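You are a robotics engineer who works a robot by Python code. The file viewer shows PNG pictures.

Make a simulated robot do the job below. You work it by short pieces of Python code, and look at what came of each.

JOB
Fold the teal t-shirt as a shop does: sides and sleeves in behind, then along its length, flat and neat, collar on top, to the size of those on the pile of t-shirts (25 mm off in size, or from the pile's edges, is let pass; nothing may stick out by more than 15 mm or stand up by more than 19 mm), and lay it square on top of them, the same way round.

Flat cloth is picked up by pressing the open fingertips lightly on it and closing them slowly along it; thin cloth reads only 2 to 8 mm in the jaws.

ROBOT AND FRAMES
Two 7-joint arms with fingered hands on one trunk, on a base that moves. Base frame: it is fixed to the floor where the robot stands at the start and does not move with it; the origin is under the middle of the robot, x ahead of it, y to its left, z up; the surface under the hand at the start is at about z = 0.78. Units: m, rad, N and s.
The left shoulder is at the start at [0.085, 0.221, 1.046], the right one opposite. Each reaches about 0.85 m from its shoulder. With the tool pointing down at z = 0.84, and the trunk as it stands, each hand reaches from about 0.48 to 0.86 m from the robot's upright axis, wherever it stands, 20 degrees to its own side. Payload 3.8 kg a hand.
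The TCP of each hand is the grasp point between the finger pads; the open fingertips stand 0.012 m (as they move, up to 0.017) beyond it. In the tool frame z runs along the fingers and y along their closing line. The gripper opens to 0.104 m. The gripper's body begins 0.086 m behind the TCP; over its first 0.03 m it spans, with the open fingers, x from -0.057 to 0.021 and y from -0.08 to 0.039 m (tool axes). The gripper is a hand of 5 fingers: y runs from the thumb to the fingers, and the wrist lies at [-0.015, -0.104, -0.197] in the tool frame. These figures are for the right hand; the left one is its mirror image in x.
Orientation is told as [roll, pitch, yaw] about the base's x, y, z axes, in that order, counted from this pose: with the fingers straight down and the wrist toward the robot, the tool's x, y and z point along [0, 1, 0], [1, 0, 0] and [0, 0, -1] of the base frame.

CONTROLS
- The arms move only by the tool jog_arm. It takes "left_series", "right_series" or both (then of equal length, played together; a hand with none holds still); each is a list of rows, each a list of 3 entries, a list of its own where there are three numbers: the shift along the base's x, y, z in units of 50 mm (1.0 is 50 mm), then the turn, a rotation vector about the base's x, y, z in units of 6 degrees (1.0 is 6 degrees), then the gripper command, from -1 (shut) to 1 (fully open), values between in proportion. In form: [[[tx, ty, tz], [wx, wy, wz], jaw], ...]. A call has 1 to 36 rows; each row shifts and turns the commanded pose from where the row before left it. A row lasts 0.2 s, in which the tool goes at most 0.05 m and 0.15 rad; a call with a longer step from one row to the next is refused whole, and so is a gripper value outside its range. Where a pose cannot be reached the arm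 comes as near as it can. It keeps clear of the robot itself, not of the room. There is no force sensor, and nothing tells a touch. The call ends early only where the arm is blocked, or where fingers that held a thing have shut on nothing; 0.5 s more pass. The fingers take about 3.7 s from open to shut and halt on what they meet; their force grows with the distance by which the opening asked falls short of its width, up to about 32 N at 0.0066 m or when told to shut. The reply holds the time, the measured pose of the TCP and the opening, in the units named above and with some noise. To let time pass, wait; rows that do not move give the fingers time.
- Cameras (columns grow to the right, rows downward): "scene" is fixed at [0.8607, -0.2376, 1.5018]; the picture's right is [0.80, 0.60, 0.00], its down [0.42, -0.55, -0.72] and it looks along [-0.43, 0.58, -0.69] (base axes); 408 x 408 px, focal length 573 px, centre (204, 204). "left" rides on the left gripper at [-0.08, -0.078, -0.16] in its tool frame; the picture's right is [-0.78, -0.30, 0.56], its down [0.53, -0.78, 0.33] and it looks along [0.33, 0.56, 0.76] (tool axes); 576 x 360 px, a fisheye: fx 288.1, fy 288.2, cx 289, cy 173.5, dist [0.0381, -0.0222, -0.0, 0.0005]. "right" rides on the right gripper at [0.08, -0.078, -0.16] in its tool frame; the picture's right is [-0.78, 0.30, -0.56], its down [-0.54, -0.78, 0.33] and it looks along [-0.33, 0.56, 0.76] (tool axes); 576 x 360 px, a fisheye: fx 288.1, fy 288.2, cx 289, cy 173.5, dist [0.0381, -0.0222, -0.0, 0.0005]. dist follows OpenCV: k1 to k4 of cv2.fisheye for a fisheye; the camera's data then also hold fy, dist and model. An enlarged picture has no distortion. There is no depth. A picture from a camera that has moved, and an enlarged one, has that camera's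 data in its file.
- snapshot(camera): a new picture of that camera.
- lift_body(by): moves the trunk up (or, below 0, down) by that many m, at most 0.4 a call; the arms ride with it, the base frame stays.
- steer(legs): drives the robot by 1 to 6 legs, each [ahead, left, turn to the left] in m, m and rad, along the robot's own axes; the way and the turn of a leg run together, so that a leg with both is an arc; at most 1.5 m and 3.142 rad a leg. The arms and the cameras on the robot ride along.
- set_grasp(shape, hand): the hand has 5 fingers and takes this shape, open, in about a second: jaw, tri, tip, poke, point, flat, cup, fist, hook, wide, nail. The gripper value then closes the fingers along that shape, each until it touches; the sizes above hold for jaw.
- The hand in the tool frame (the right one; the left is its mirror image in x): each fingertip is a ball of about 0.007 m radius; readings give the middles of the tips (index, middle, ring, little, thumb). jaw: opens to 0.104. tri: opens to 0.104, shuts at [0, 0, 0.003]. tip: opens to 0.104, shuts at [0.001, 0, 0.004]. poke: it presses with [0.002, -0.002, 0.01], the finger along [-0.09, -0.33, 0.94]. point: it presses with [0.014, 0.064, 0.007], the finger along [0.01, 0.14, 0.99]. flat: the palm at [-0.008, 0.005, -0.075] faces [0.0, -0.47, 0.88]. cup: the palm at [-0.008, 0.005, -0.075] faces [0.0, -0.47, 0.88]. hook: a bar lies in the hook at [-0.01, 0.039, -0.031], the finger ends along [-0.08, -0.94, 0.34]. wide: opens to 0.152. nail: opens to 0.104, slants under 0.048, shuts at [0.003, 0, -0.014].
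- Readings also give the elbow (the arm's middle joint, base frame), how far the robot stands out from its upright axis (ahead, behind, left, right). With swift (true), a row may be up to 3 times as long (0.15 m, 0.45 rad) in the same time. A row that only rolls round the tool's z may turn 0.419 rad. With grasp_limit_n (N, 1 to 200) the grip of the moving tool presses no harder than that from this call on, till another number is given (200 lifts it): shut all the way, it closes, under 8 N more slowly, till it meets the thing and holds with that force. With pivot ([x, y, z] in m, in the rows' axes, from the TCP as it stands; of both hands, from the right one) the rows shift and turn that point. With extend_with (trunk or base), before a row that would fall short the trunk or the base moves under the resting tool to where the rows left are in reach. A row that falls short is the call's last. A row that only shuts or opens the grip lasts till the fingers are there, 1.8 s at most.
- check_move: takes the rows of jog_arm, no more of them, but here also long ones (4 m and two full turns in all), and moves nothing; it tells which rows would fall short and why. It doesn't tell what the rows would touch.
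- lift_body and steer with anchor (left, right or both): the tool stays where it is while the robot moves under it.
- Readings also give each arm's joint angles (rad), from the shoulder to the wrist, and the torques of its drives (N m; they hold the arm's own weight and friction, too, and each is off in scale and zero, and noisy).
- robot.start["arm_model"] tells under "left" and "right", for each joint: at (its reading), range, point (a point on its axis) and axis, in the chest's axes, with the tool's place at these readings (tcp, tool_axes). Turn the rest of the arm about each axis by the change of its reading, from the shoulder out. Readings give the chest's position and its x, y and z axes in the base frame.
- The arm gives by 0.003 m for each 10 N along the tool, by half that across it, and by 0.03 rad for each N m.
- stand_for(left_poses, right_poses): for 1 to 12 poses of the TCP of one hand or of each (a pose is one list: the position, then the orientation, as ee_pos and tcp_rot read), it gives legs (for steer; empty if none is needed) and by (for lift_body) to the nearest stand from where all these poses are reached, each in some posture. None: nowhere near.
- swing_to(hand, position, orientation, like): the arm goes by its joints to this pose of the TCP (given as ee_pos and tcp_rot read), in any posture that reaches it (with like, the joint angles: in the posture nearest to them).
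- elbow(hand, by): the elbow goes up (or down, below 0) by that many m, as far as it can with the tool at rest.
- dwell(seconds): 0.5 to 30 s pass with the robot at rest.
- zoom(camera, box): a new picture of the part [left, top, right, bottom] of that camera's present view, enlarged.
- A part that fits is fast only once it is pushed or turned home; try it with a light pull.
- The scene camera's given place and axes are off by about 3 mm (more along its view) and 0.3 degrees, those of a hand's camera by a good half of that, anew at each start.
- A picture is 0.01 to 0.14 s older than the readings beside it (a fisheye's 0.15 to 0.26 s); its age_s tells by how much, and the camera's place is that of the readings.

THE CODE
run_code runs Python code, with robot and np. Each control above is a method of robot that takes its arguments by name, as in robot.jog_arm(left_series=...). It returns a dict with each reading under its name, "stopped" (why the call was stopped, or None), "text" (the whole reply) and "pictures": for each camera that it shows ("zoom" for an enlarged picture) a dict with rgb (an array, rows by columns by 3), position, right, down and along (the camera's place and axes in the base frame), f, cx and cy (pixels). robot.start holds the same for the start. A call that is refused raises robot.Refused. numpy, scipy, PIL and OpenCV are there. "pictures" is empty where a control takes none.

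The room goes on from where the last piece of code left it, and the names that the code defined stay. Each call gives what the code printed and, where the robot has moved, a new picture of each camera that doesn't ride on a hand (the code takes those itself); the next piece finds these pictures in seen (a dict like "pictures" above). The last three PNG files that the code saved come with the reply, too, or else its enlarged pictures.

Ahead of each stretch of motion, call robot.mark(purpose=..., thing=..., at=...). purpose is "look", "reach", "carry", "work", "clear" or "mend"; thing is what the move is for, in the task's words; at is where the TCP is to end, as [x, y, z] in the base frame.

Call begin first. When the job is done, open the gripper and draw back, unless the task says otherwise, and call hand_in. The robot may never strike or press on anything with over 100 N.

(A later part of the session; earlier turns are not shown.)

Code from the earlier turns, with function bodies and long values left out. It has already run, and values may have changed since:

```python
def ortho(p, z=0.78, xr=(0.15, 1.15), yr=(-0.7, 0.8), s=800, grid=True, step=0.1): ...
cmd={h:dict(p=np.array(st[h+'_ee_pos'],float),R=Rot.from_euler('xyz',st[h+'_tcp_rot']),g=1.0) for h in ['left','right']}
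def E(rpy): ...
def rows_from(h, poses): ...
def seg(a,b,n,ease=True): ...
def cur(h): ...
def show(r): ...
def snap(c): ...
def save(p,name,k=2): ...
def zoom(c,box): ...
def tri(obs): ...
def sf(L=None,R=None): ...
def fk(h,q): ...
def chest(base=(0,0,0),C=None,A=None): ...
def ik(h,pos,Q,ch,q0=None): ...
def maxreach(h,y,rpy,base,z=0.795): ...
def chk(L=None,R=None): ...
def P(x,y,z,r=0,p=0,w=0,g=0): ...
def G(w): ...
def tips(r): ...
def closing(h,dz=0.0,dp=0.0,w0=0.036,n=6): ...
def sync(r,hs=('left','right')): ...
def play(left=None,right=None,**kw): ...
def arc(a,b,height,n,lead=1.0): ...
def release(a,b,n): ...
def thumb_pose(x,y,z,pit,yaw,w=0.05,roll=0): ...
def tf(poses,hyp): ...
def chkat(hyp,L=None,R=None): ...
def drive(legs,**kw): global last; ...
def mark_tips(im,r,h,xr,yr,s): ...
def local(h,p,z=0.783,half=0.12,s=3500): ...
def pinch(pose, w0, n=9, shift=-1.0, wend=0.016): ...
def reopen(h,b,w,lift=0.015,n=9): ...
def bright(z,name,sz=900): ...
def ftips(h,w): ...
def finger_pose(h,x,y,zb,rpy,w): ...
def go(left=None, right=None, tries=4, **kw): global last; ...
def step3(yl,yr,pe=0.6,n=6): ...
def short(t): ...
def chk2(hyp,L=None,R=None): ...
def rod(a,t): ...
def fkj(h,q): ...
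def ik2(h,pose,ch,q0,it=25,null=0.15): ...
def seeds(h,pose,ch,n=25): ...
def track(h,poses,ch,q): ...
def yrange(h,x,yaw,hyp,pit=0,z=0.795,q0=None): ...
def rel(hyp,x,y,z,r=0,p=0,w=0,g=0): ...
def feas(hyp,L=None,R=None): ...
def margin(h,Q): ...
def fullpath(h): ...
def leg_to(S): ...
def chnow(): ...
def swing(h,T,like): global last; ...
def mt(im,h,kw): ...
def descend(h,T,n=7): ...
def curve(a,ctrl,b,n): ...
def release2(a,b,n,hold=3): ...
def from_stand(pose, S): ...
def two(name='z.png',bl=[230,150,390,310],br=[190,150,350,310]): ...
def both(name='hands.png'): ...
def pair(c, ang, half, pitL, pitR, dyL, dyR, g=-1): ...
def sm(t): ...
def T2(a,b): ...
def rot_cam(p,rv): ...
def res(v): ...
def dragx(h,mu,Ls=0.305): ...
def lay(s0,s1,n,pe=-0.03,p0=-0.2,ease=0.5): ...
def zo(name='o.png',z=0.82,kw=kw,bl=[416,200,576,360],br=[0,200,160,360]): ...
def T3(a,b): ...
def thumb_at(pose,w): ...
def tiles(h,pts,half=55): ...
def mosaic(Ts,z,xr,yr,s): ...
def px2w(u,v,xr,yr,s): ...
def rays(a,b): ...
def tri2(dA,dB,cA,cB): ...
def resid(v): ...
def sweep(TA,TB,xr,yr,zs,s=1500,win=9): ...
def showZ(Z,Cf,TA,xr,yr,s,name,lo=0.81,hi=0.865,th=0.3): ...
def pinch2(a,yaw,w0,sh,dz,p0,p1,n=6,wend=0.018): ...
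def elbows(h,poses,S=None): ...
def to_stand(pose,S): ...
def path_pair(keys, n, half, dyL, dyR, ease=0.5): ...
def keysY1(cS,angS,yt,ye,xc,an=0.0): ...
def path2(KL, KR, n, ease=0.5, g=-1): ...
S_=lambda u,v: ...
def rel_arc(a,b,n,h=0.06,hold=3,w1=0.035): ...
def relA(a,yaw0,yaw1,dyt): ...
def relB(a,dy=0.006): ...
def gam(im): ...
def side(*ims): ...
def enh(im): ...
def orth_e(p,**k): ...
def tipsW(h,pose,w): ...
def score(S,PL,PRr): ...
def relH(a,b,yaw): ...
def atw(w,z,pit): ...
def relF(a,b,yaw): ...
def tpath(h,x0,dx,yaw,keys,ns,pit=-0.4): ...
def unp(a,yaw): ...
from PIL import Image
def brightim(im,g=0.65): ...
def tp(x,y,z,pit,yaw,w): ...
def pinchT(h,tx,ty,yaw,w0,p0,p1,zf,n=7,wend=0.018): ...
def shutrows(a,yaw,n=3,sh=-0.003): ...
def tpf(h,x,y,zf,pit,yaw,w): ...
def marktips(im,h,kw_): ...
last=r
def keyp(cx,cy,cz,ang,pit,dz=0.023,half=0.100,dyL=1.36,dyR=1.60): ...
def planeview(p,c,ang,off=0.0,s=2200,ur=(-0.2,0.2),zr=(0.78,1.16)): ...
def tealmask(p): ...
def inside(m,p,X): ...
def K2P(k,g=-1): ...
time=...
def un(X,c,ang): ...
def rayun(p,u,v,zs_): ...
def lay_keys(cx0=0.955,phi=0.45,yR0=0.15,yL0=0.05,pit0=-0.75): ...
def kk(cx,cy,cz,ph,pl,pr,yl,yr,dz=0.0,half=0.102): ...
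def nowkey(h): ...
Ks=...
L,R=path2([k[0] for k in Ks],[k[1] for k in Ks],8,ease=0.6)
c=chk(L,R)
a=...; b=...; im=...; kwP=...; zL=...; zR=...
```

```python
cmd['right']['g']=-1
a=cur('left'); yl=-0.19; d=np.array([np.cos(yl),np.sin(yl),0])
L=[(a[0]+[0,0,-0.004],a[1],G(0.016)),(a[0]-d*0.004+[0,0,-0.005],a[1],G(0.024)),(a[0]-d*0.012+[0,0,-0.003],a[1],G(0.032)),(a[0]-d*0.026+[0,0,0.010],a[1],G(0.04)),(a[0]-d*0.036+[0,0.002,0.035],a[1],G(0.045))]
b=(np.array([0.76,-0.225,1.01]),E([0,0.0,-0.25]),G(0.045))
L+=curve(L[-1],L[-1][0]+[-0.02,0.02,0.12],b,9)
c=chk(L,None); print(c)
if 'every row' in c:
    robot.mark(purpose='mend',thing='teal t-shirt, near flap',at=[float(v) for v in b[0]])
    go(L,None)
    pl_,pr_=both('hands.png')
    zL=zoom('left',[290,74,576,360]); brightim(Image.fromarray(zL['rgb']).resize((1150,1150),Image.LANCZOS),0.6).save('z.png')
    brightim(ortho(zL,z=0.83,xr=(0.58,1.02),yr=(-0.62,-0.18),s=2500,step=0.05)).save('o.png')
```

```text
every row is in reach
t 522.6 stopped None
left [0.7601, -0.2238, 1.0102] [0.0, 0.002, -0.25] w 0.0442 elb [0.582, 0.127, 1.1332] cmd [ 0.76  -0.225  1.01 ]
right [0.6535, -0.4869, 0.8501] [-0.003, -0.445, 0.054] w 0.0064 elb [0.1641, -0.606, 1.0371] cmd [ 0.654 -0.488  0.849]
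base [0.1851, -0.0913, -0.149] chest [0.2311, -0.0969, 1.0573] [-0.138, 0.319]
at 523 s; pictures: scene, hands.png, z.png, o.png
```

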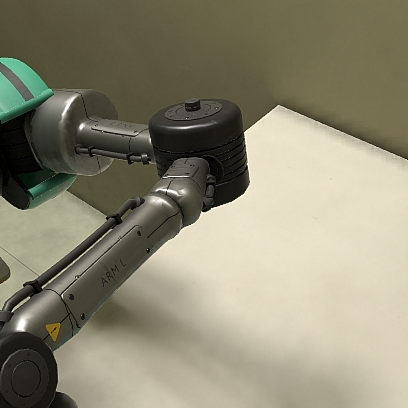

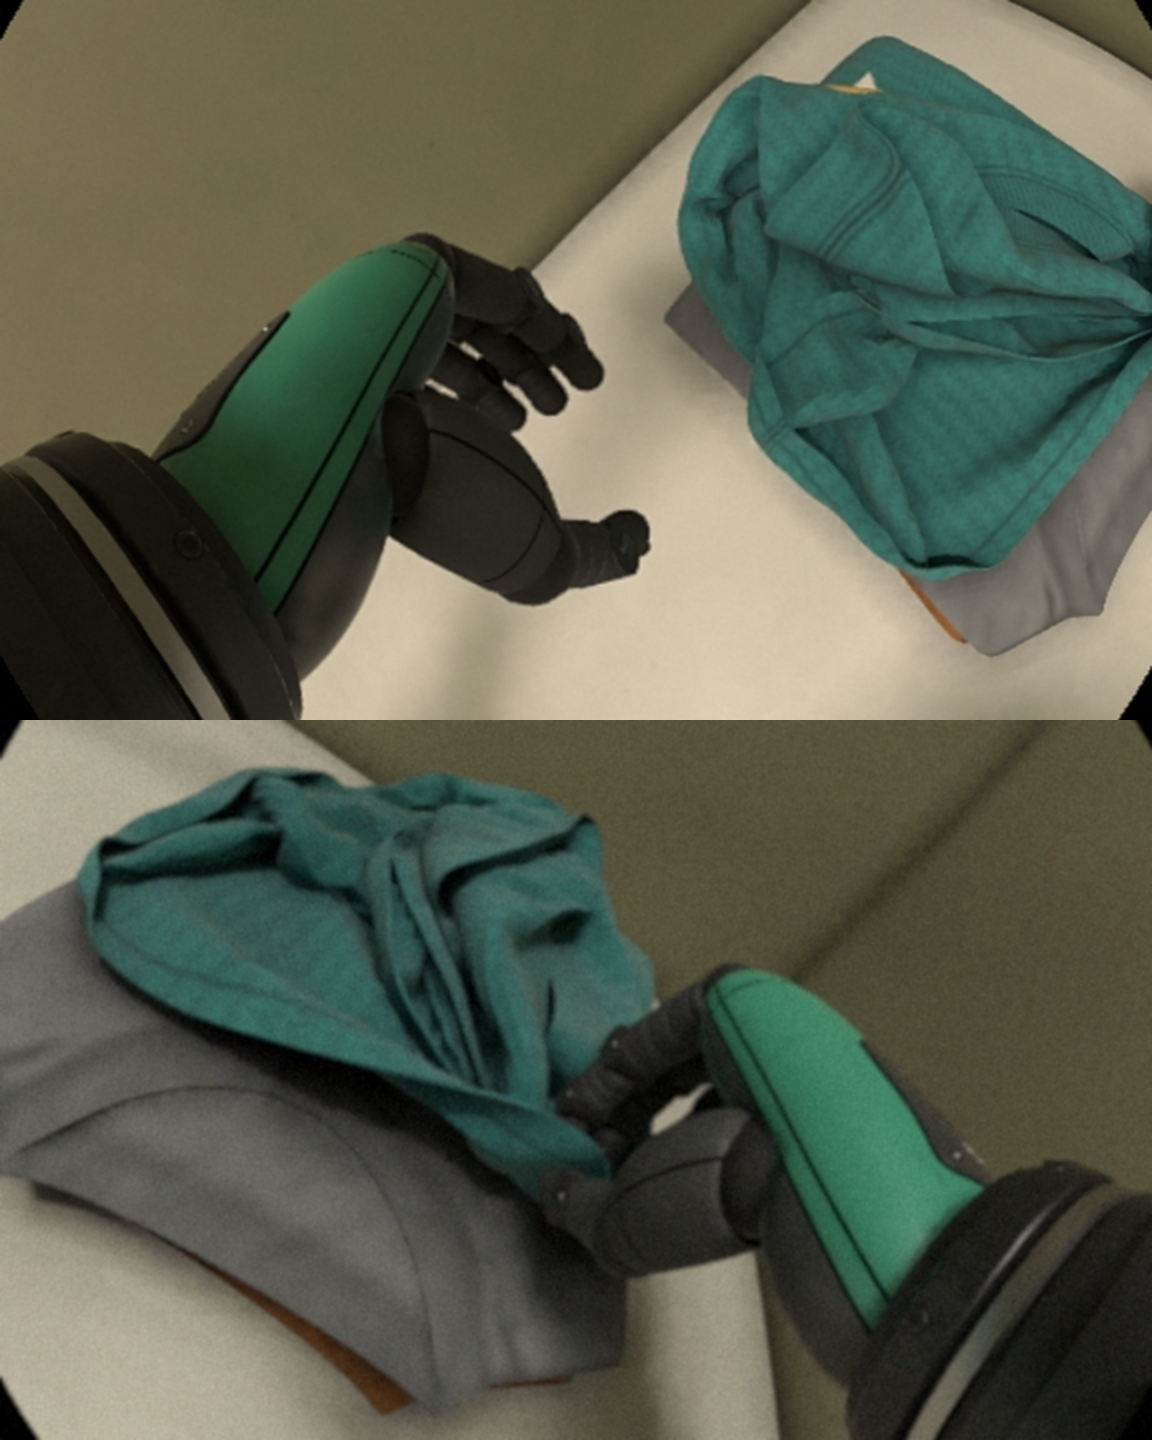

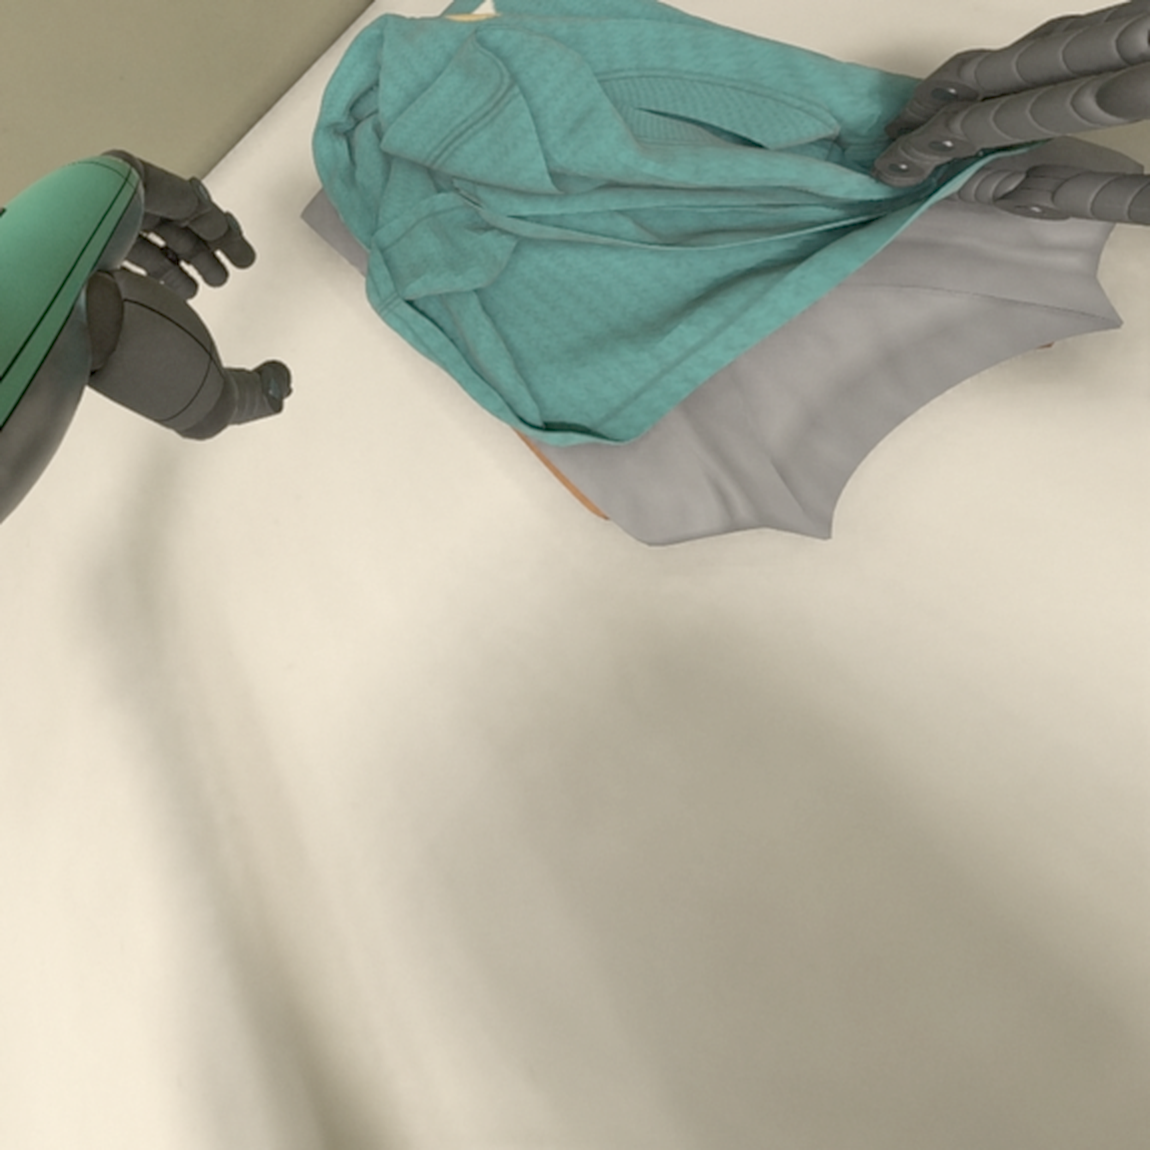

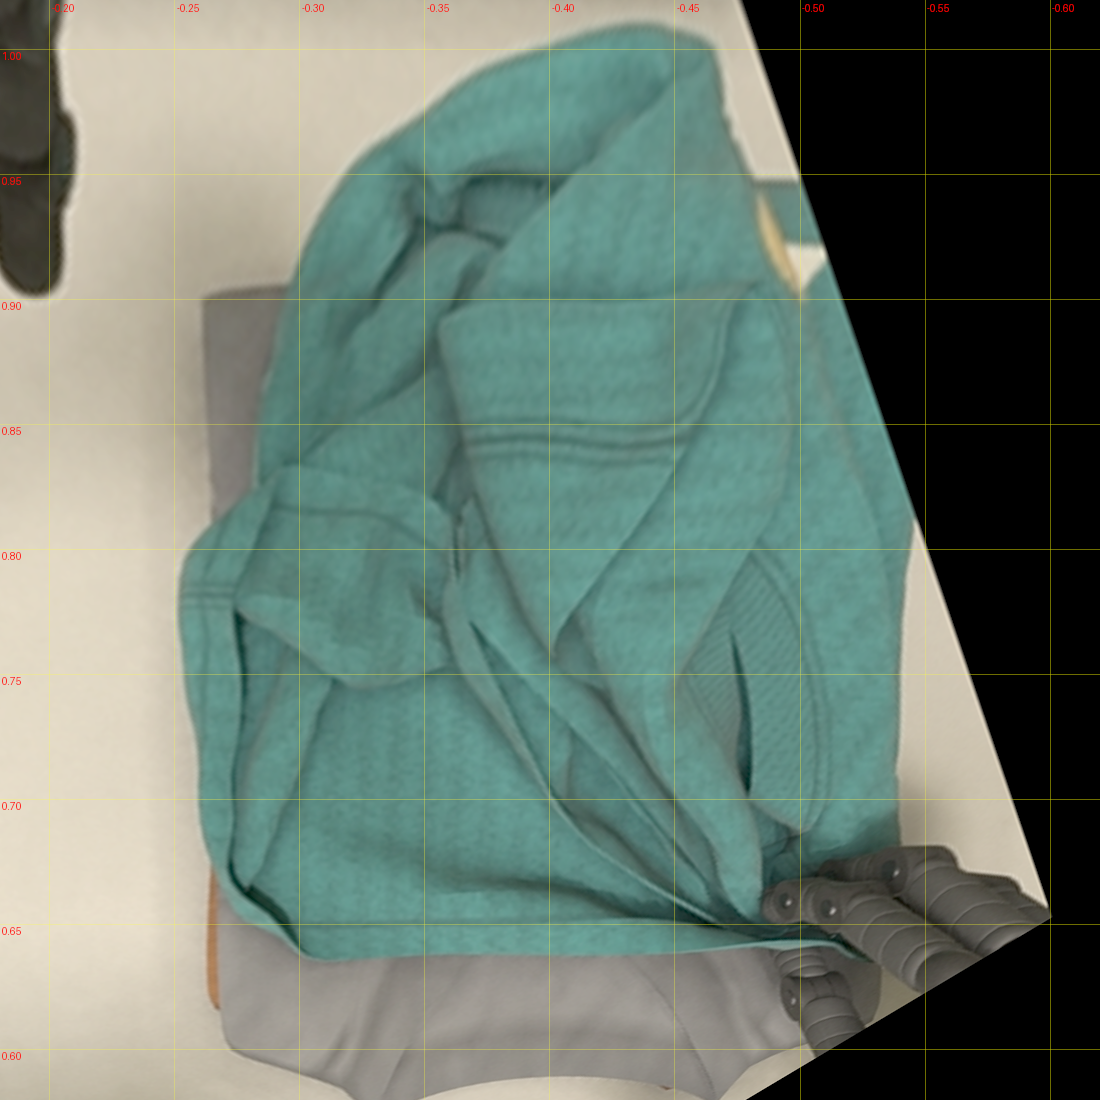

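```python
zL=zoom('left',[320,0,576,300]); 
zA=zoom('left',[325,10,505,190]); zB=zoom('left',[355,120,535,300])
im=Image.new('RGB',(1800,900))
for i,z in enumerate([zA,zB]): im.paste(brightim(Image.fromarray(z['rgb']).resize((900,900),Image.LANCZOS),0.7),(900*i,0))
im.save('z.png')
brightim(ortho(zL,z=0.83,xr=(0.58,1.04),yr=(-0.62,-0.20),s=2400,step=0.05),0.7).save('o.png')
zR=zoom('right',[30,10,330,200]); brightim(Image.fromarray(zR['rgb']).resize((1200,1200),Image.LANCZOS),0.6).save('r.png')
print(tri([(pl_,861/2,103/2),(pr_,590/2,(818-720)/2)]))
print(tri([(pl_,762/2,440/2),(pr_,262/2,(772-720)/2)]))
```

```text
(array([ 0.8436, -0.4303,  0.9187]), [0.0006, 0.0006])
(array([ 0.786 , -0.264 ,  0.8434]), [0.0091, 0.0091])
at 523 s; pictures: z.png, o.png, r.png
```

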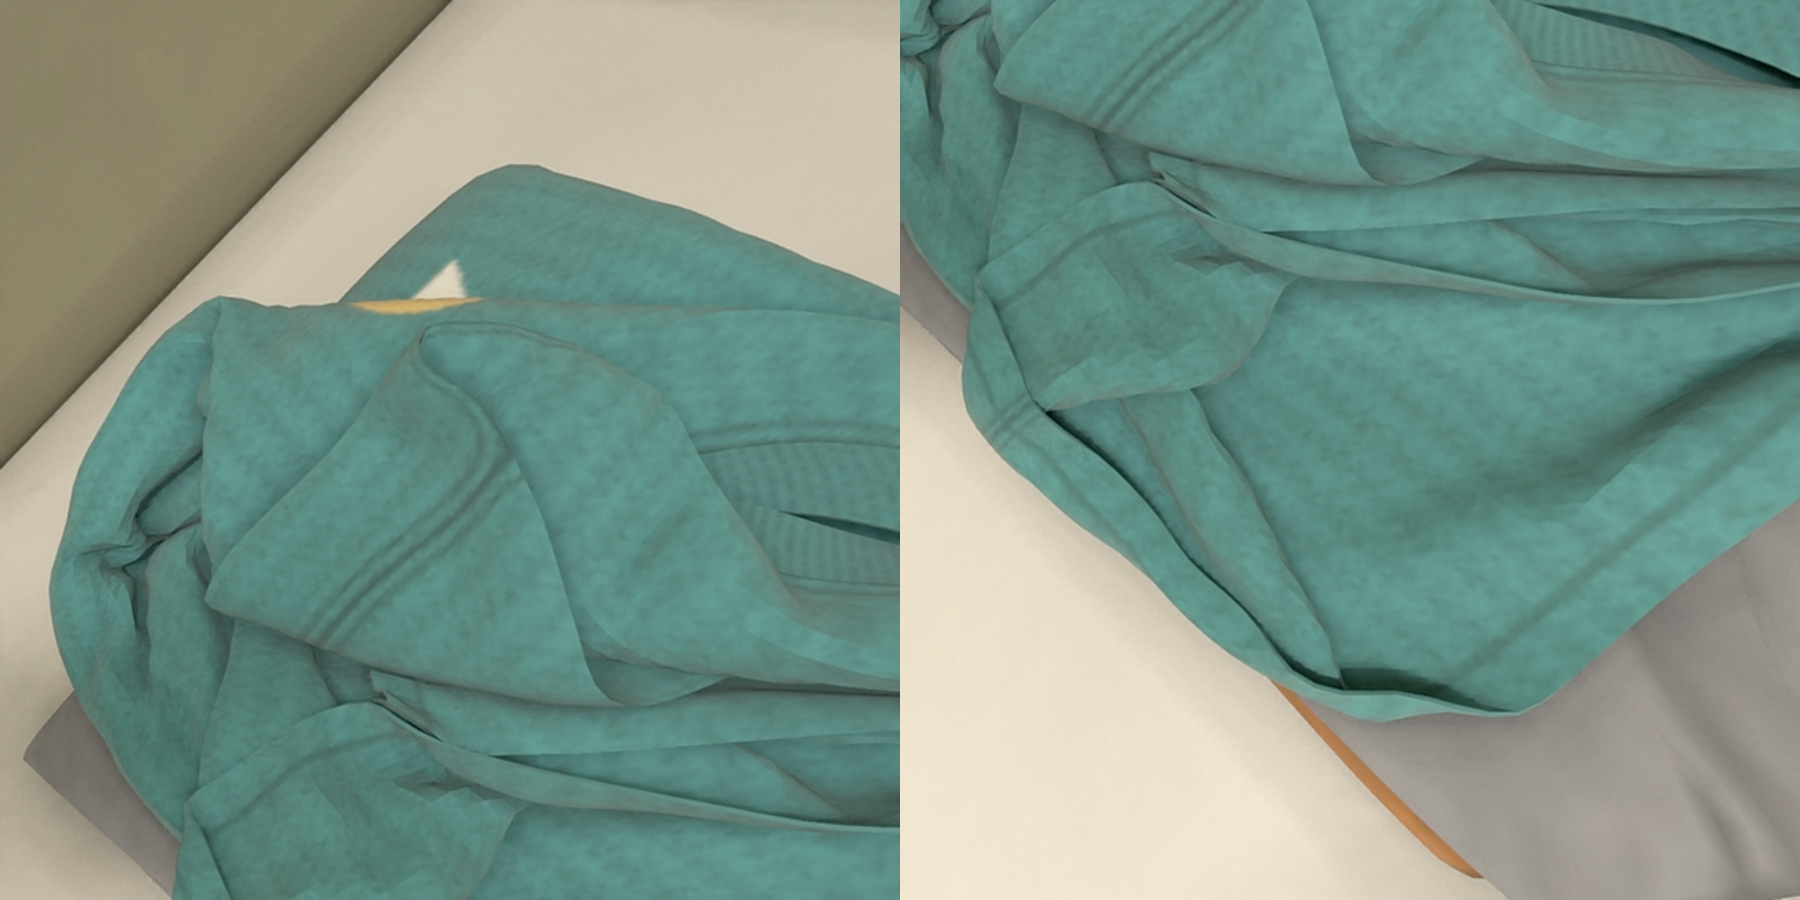

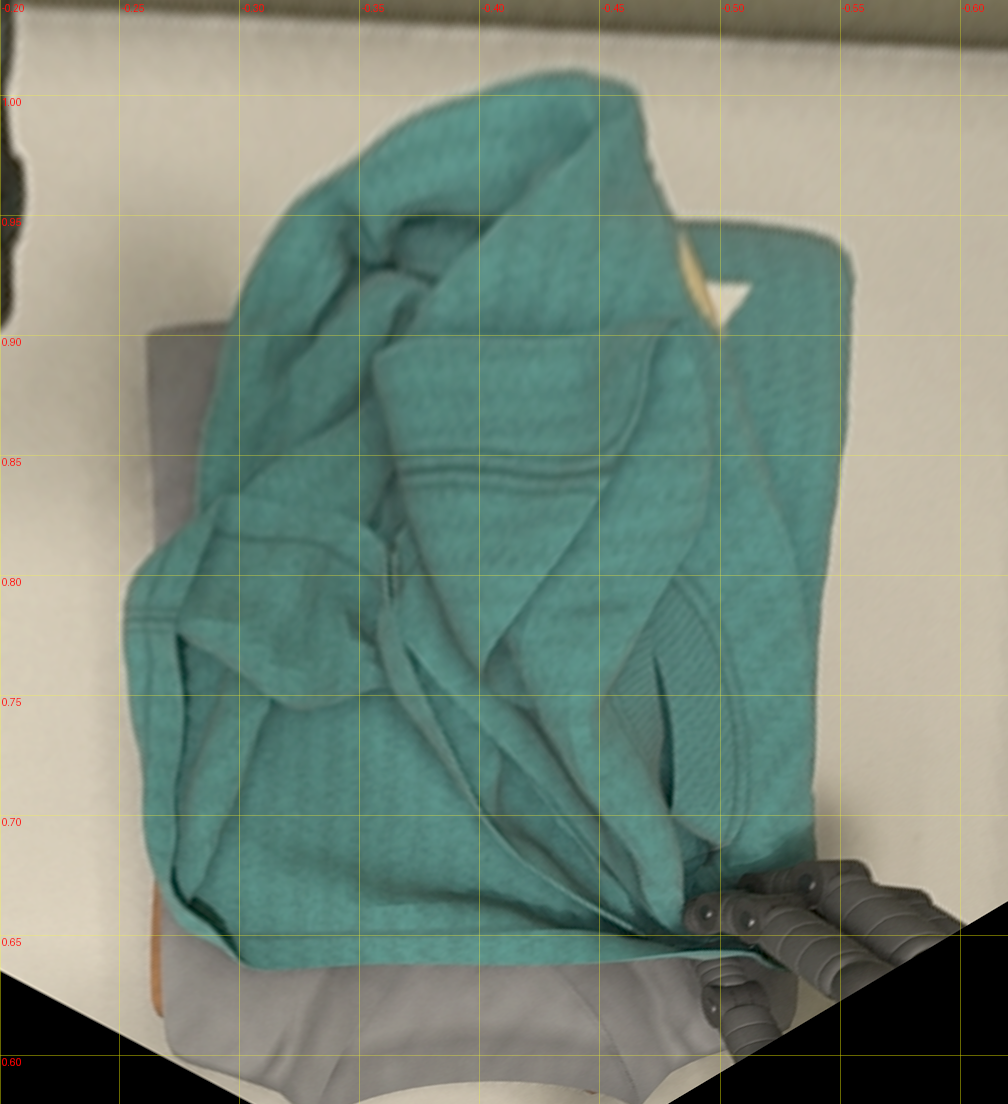

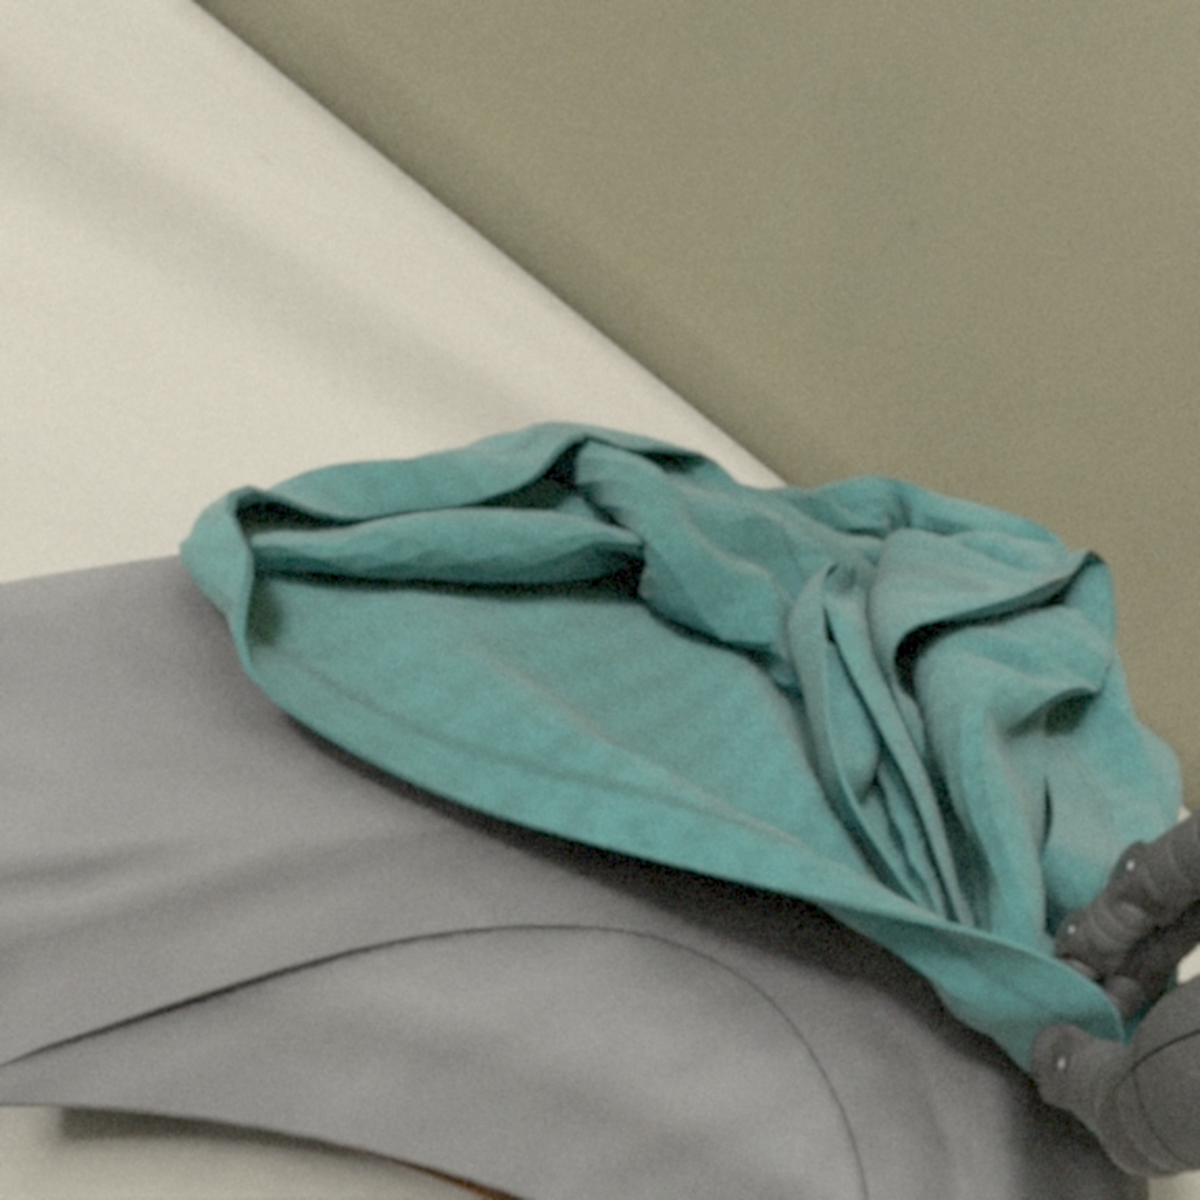

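```python
pts=[(x,y,0.84) for x in (0.68,0.78,0.88,0.96) for y in (-0.28,-0.38,-0.48)]
TA=tiles('left',pts,half=50)
cmd['right']['g']=-1
b=(np.array([0.80,-0.28,0.965]),E([0,0.0,-0.25]),G(0.04))
L=seg(cur('left'),b,5)
c=chk(L,None); print(c)
if 'every row' in c:
    robot.mark(purpose='mend',thing='teal t-shirt, near flap',at=[float(v) for v in b[0]])
    go(L,None)
    time.sleep(0.5)
    TB=tiles('left',pts,half=55)
    xr,yr=(0.62,1.0),(-0.56,-0.22)
    Z,Cf,sc=sweep(TA,TB,xr,yr,np.arange(0.805,0.93,0.002),s=2000,win=8)
    showZ(Z,Cf,TB,xr,yr,2000,'m.png',lo=0.81,hi=0.91,th=0.25)
    zL=zoom('left',[290,90,530,330]); brightim(Image.fromarray(zL['rgb']).resize((1100,1100),Image.LANCZOS),0.7).save('z.png')
```

```text
every row is in reach
t 523.9 stopped None
left [0.8001, -0.2795, 0.9656] [0.0, 0.0, -0.25] w 0.0408 elb [0.5842, 0.0641, 1.11] cmd [ 0.8   -0.28   0.965]
right [0.6544, -0.4872, 0.8496] [0.002, -0.452, 0.051] w 0.0064 elb [0.1641, -0.606, 1.0371] cmd [ 0.654 -0.488  0.849]
base [0.1851, -0.0913, -0.149] chest [0.2312, -0.0972, 1.0573] [-0.138, 0.319]
at 524 s; pictures: scene, m.png, z.png
```

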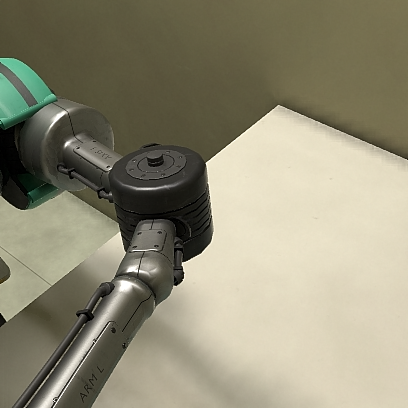

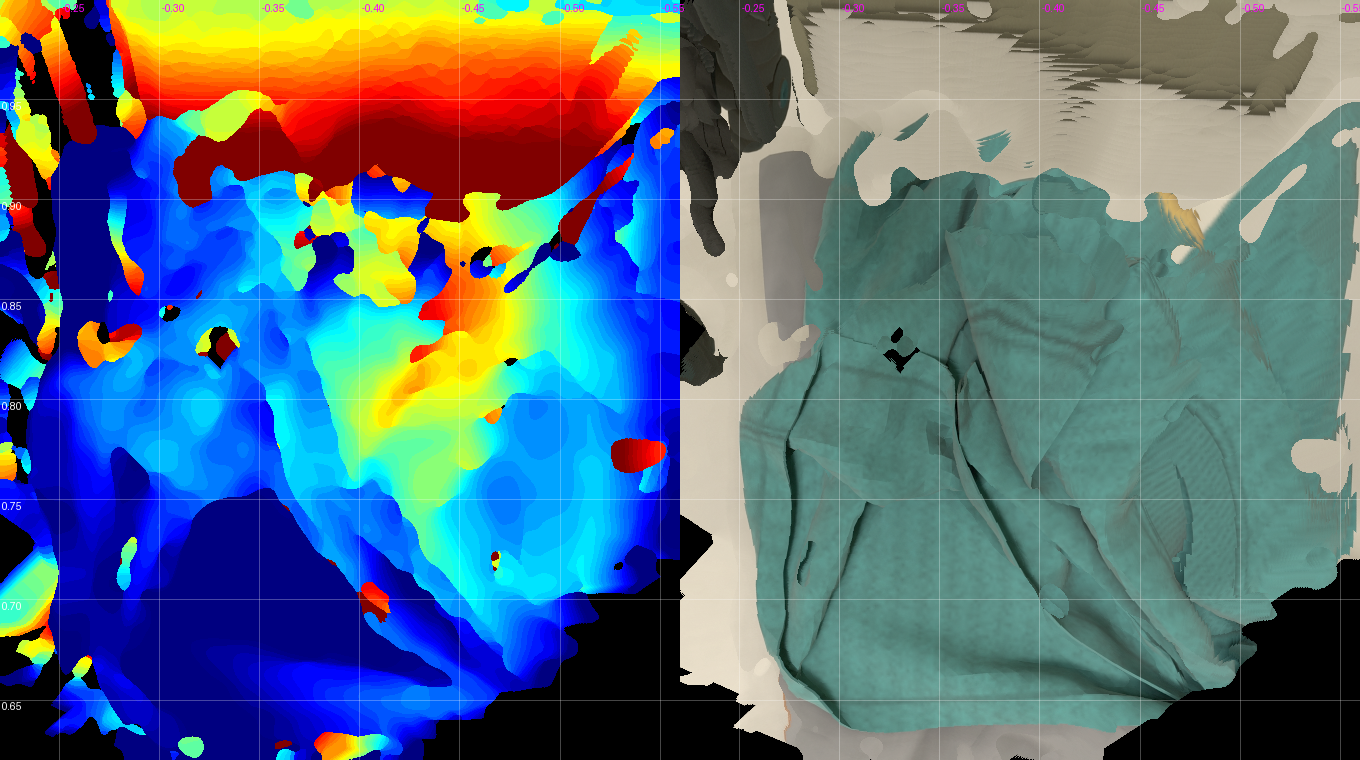

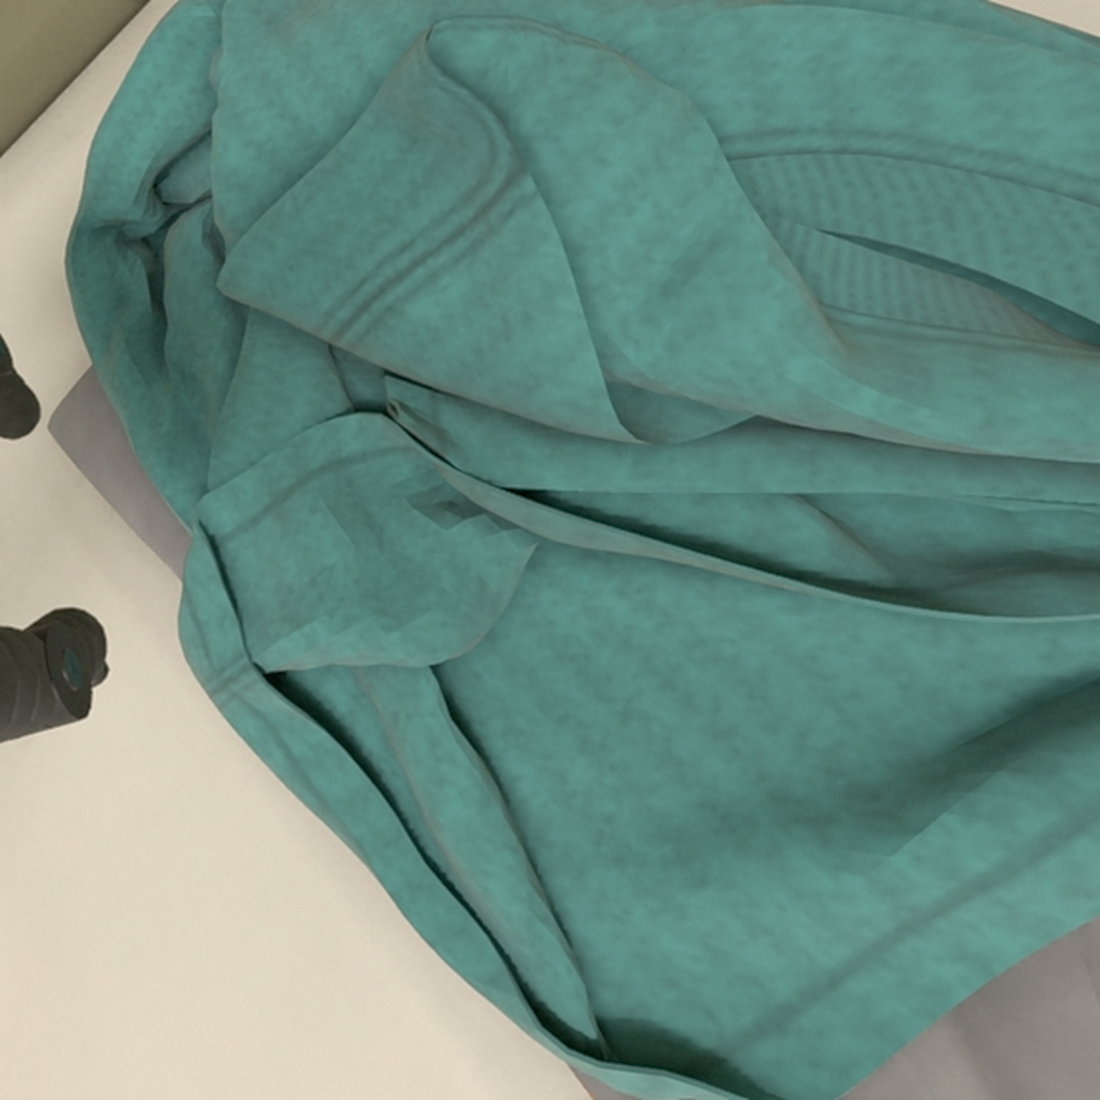

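```python
xr,yr=(0.66,0.90),(-0.42,-0.23)
zs_=np.arange(0.79,0.88,0.001)
Z,Cf,sc=sweep(TA,TB,xr,yr,zs_,s=3200,win=8)
showZ(Z,Cf,TB,xr,yr,3200,'m.png',lo=0.80,hi=0.86,th=0.25)
def zat(x,y,r=3):
    i=int((xr[1]-x)*3200); j=int((yr[1]-y)*3200); return round(float(np.median(Z[i-r:i+r+1,j-r:j+r+1])),3)
print('flat F',zat(0.71,-0.34),zat(0.70,-0.36),zat(0.73,-0.33))
for y in [-0.27,-0.285,-0.30,-0.315,-0.33,-0.345,-0.36,-0.372]:
    print(y,[zat(x,y) for x in np.arange(0.74,0.875,0.01)])
```

```text
flat F 0.804 0.803 0.803
-0.27 [0.819, 0.822, 0.824, 0.831, 0.834, 0.836, 0.836, 0.837, 0.831, 0.879, 0.805, 0.805, 0.803, 0.804]
-0.285 [0.812, 0.81, 0.809, 0.809, 0.837, 0.835, 0.835, 0.84, 0.838, 0.803, 0.82, 0.82, 0.873, 0.823]
-0.3 [0.829, 0.826, 0.83, 0.842, 0.841, 0.836, 0.835, 0.833, 0.834, 0.834, 0.848, 0.824, 0.826, 0.824]
-0.315 [0.806, 0.83, 0.838, 0.838, 0.839, 0.841, 0.842, 0.836, 0.839, 0.835, 0.837, 0.809, 0.824, 0.829]
-0.33 [0.805, 0.831, 0.835, 0.833, 0.834, 0.834, 0.843, 0.838, 0.798, 0.862, 0.839, 0.837, 0.838, 0.83]
-0.345 [0.804, 0.807, 0.827, 0.833, 0.834, 0.827, 0.828, 0.83, 0.836, 0.836, 0.838, 0.838, 0.844, 0.833]
-0.36 [0.809, 0.81, 0.833, 0.831, 0.848, 0.847, 0.847, 0.843, 0.831, 0.829, 0.83, 0.837, 0.84, 0.851]
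-0.372 [0.831, 0.842, 0.842, 0.841, 0.84, 0.838, 0.836, 0.835, 0.835, 0.844, 0.833, 0.825, 0.815, 0.861]
at 524 s; pictures: m.png
```

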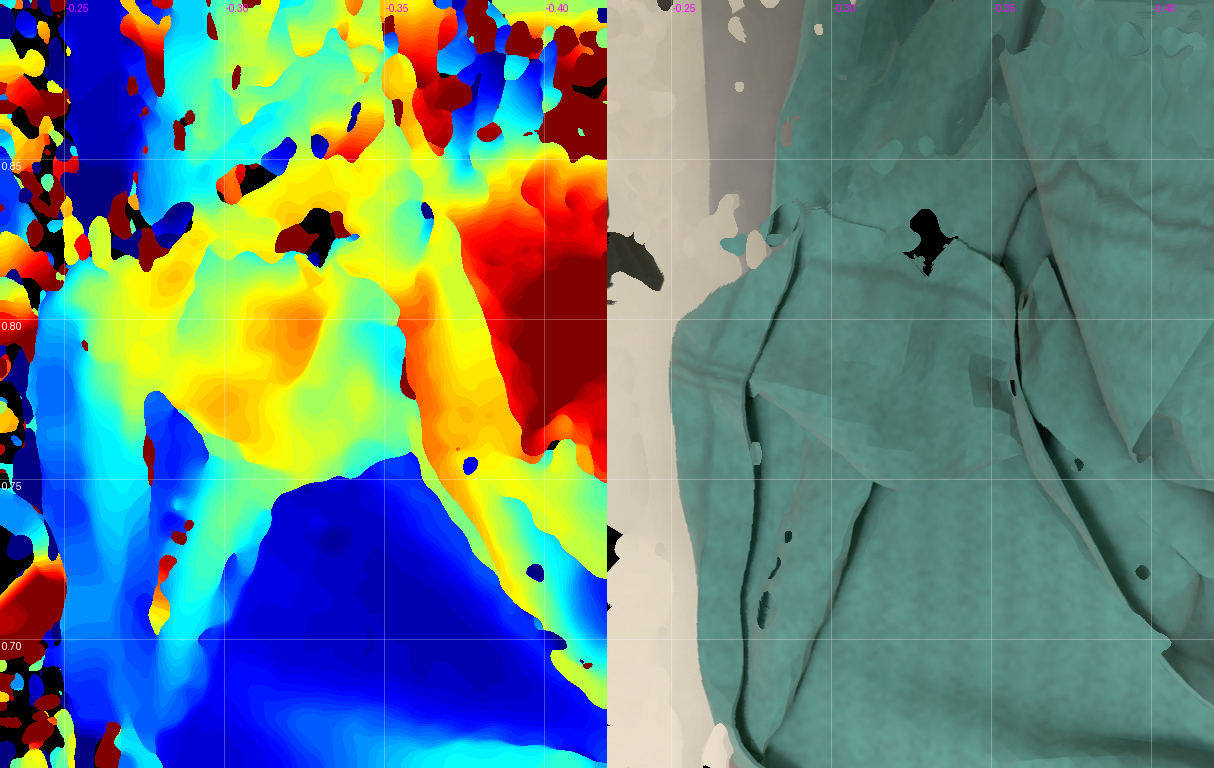

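```python
yl=-1.2; w=0.024
d=np.array([np.cos(yl),np.sin(yl),0])
pe=np.array([0.762,-0.363,0.847])
aL=(pe-d*0.006,E([0,0.0,yl]),G(w)); print(np.round(tipsW('left',aL,w),4))
up=(aL[0]+[0,0,0.035],aL[1],aL[2])
L=curve(cur('left'),aL[0]+[0,0.005,0.09],up,9)
end=(np.array([0.652,-0.315,0.845]),E([0,-0.3,-0.45]),G(w))
c=chk(L+[aL,(np.array([0.72,-0.332,0.875]),E([0,-0.1,-0.85]),G(w)),end],None); print(c); print(elbows('left',L[::3]+[aL]))
if 'every row' in c:
    robot.mark(purpose='mend',thing='teal t-shirt, back layer of the hem',at=[float(v) for v in aL[0]])
    go(L,None)
    pl_,pr_=both('hands.png')
    zL=zoom('left',[250,130,450,330]); brightim(Image.fromarray(zL['rgb']).resize((1000,1000),Image.LANCZOS),0.7).save('z.png')
    kwD=dict(xr=(0.68,0.86),yr=(-0.44,-0.26),s=4500,step=0.02)
    b=ortho(zL,z=0.853,**kwD); marktips(b,'left',kwD); brightim(b,0.7).save('o.png')
```

```text
[[ 0.7611 -0.3773  0.843 ]
 [ 0.777  -0.3711  0.843 ]
 [ 0.7928 -0.365   0.847 ]
 [ 0.8079 -0.3623  0.859 ]
 [ 0.7529 -0.3397  0.844 ]]
every row is in reach
[([0.58, 0.06, 1.11], np.float64(0.0)), ([0.59, 0.05, 1.09], np.float64(0.0)), ([0.59, 0.04, 1.06], np.float64(0.0)), ([0.58, 0.04, 1.03], np.float64(0.0))]
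t 526.2 stopped None
left [0.7591, -0.3567, 0.882] [0.004, -0.005, -1.196] w 0.026 elb [0.585, 0.038, 1.042] cmd [ 0.7598 -0.3574  0.882 ]
right [0.6536, -0.487, 0.8491] [0.0, -0.452, 0.051] w 0.0064 elb [0.1638, -0.6052, 1.036] cmd [ 0.654 -0.488  0.849]
base [0.1851, -0.0913, -0.149] chest [0.2312, -0.0967, 1.0562] [-0.138, 0.319]
at 527 s; pictures: scene, hands.png, z.png, o.png
```

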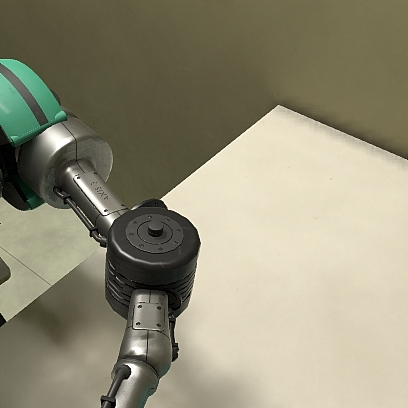

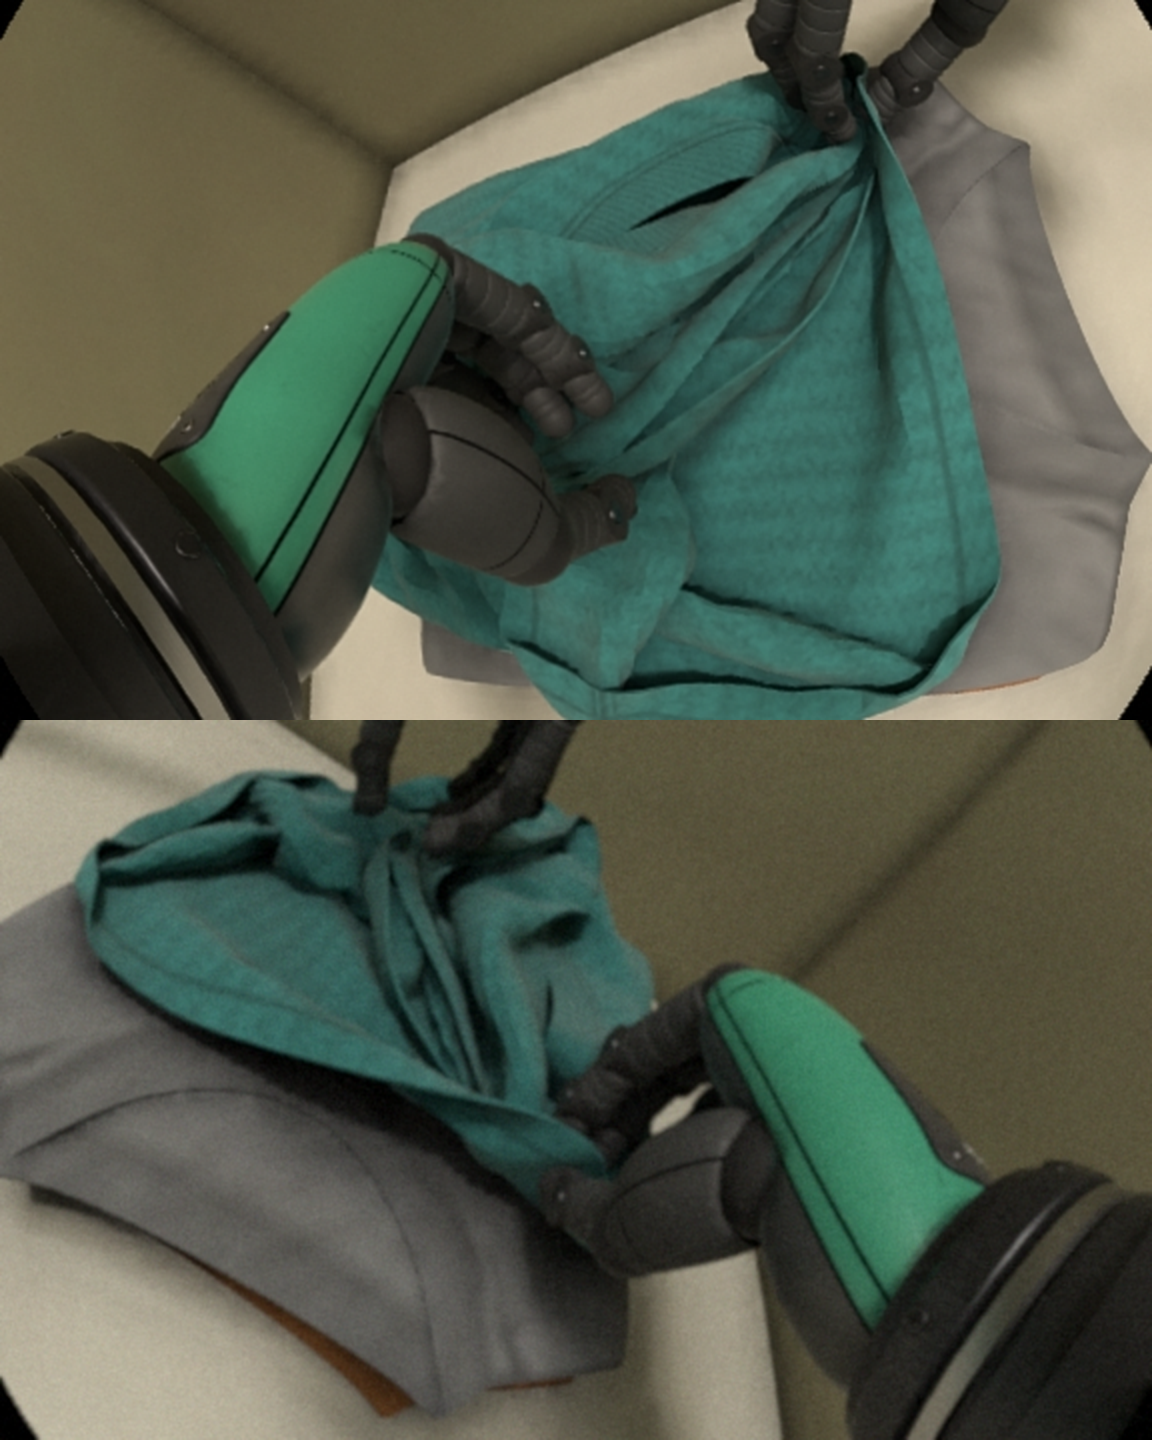

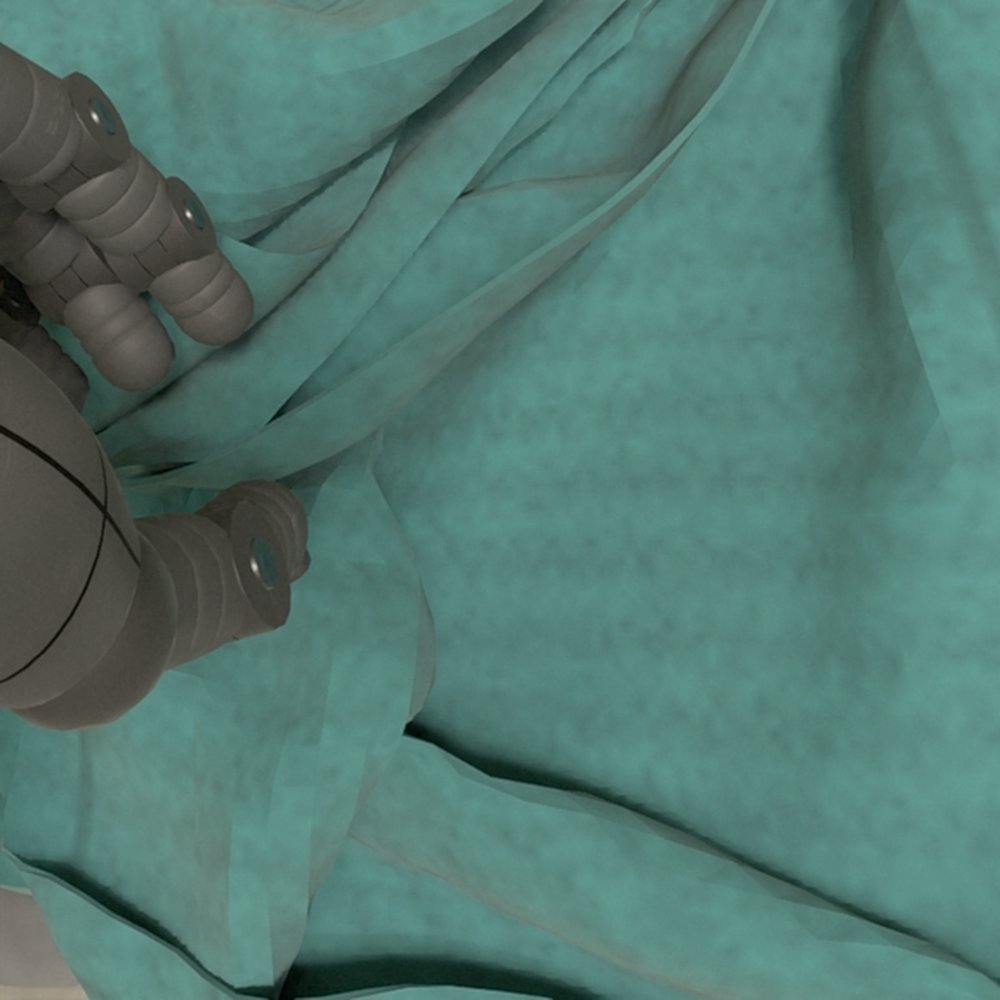

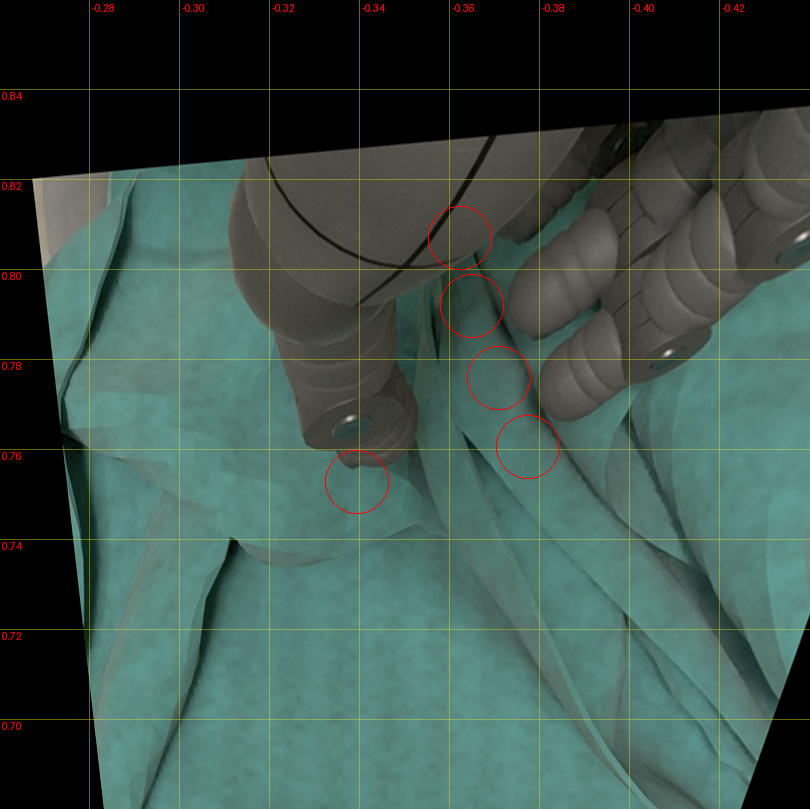

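```python
w=0.026; Q=E([0,0,yl])
T0=tipsW('left',(np.zeros(3),Q,0),w)
p=np.array([0.742,-0.3775,0.839])-T0[0]
aL=(p,Q,G(w)); print(np.round(tipsW('left',aL,w),4))
L=seg(cur('left'),(p+[0,-0.002,0.018],Q,G(w)),2,ease=False)+seg((p+[0,-0.002,0.018],Q,G(w)),aL,3)
for ww in [0.021,0.016]:
    L.append((p+d*(w-ww)/2,Q,G(ww)))
for k in (0.008,0.010,0.011,0.011): L.append((p+d*k,Q,-1))
c=chk(L,None); print(c)
if 'every row' in c:
    go(L,None); print(last['left_fingertips'])
    pl_,pr_=both('hands.png')
    zL=zoom('left',[250,130,450,330]); brightim(Image.fromarray(zL['rgb']).resize((1000,1000),Image.LANCZOS),0.7).save('z.png')
    zR=zoom('right',[140,20,280,160]); brightim(Image.fromarray(zR['rgb']).resize((900,900),Image.LANCZOS),0.6).save('r.png')
```

```text
[[ 0.742  -0.3775  0.839 ]
 [ 0.7578 -0.3713  0.839 ]
 [ 0.7737 -0.3652  0.843 ]
 [ 0.7888 -0.3625  0.855 ]
 [ 0.7331 -0.338   0.84  ]]
every row is in reach
t 529.7 stopped None
left [0.7439, -0.3658, 0.8439] [0.002, -0.004, -1.196] w 0.0 elb [0.5841, 0.0378, 1.026] cmd [ 0.7443 -0.3669  0.843 ]
right [0.6541, -0.487, 0.8496] [0.002, -0.452, 0.051] w 0.0064 elb [0.164, -0.606, 1.0368] cmd [ 0.654 -0.488  0.849]
base [0.1852, -0.0913, -0.149] chest [0.231, -0.097, 1.0576] [-0.138, 0.319]
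[[-0.006, 0.0039, 0.0042], [0.0108, 0.0029, 0.0043], [0.0281, -0.0008, 0.0012], [0.0442, 0.0016, -0.0122], [-0.0003, -0.0087, 0.0044]]
at 530 s; pictures: scene, hands.png, z.png, r.png
```

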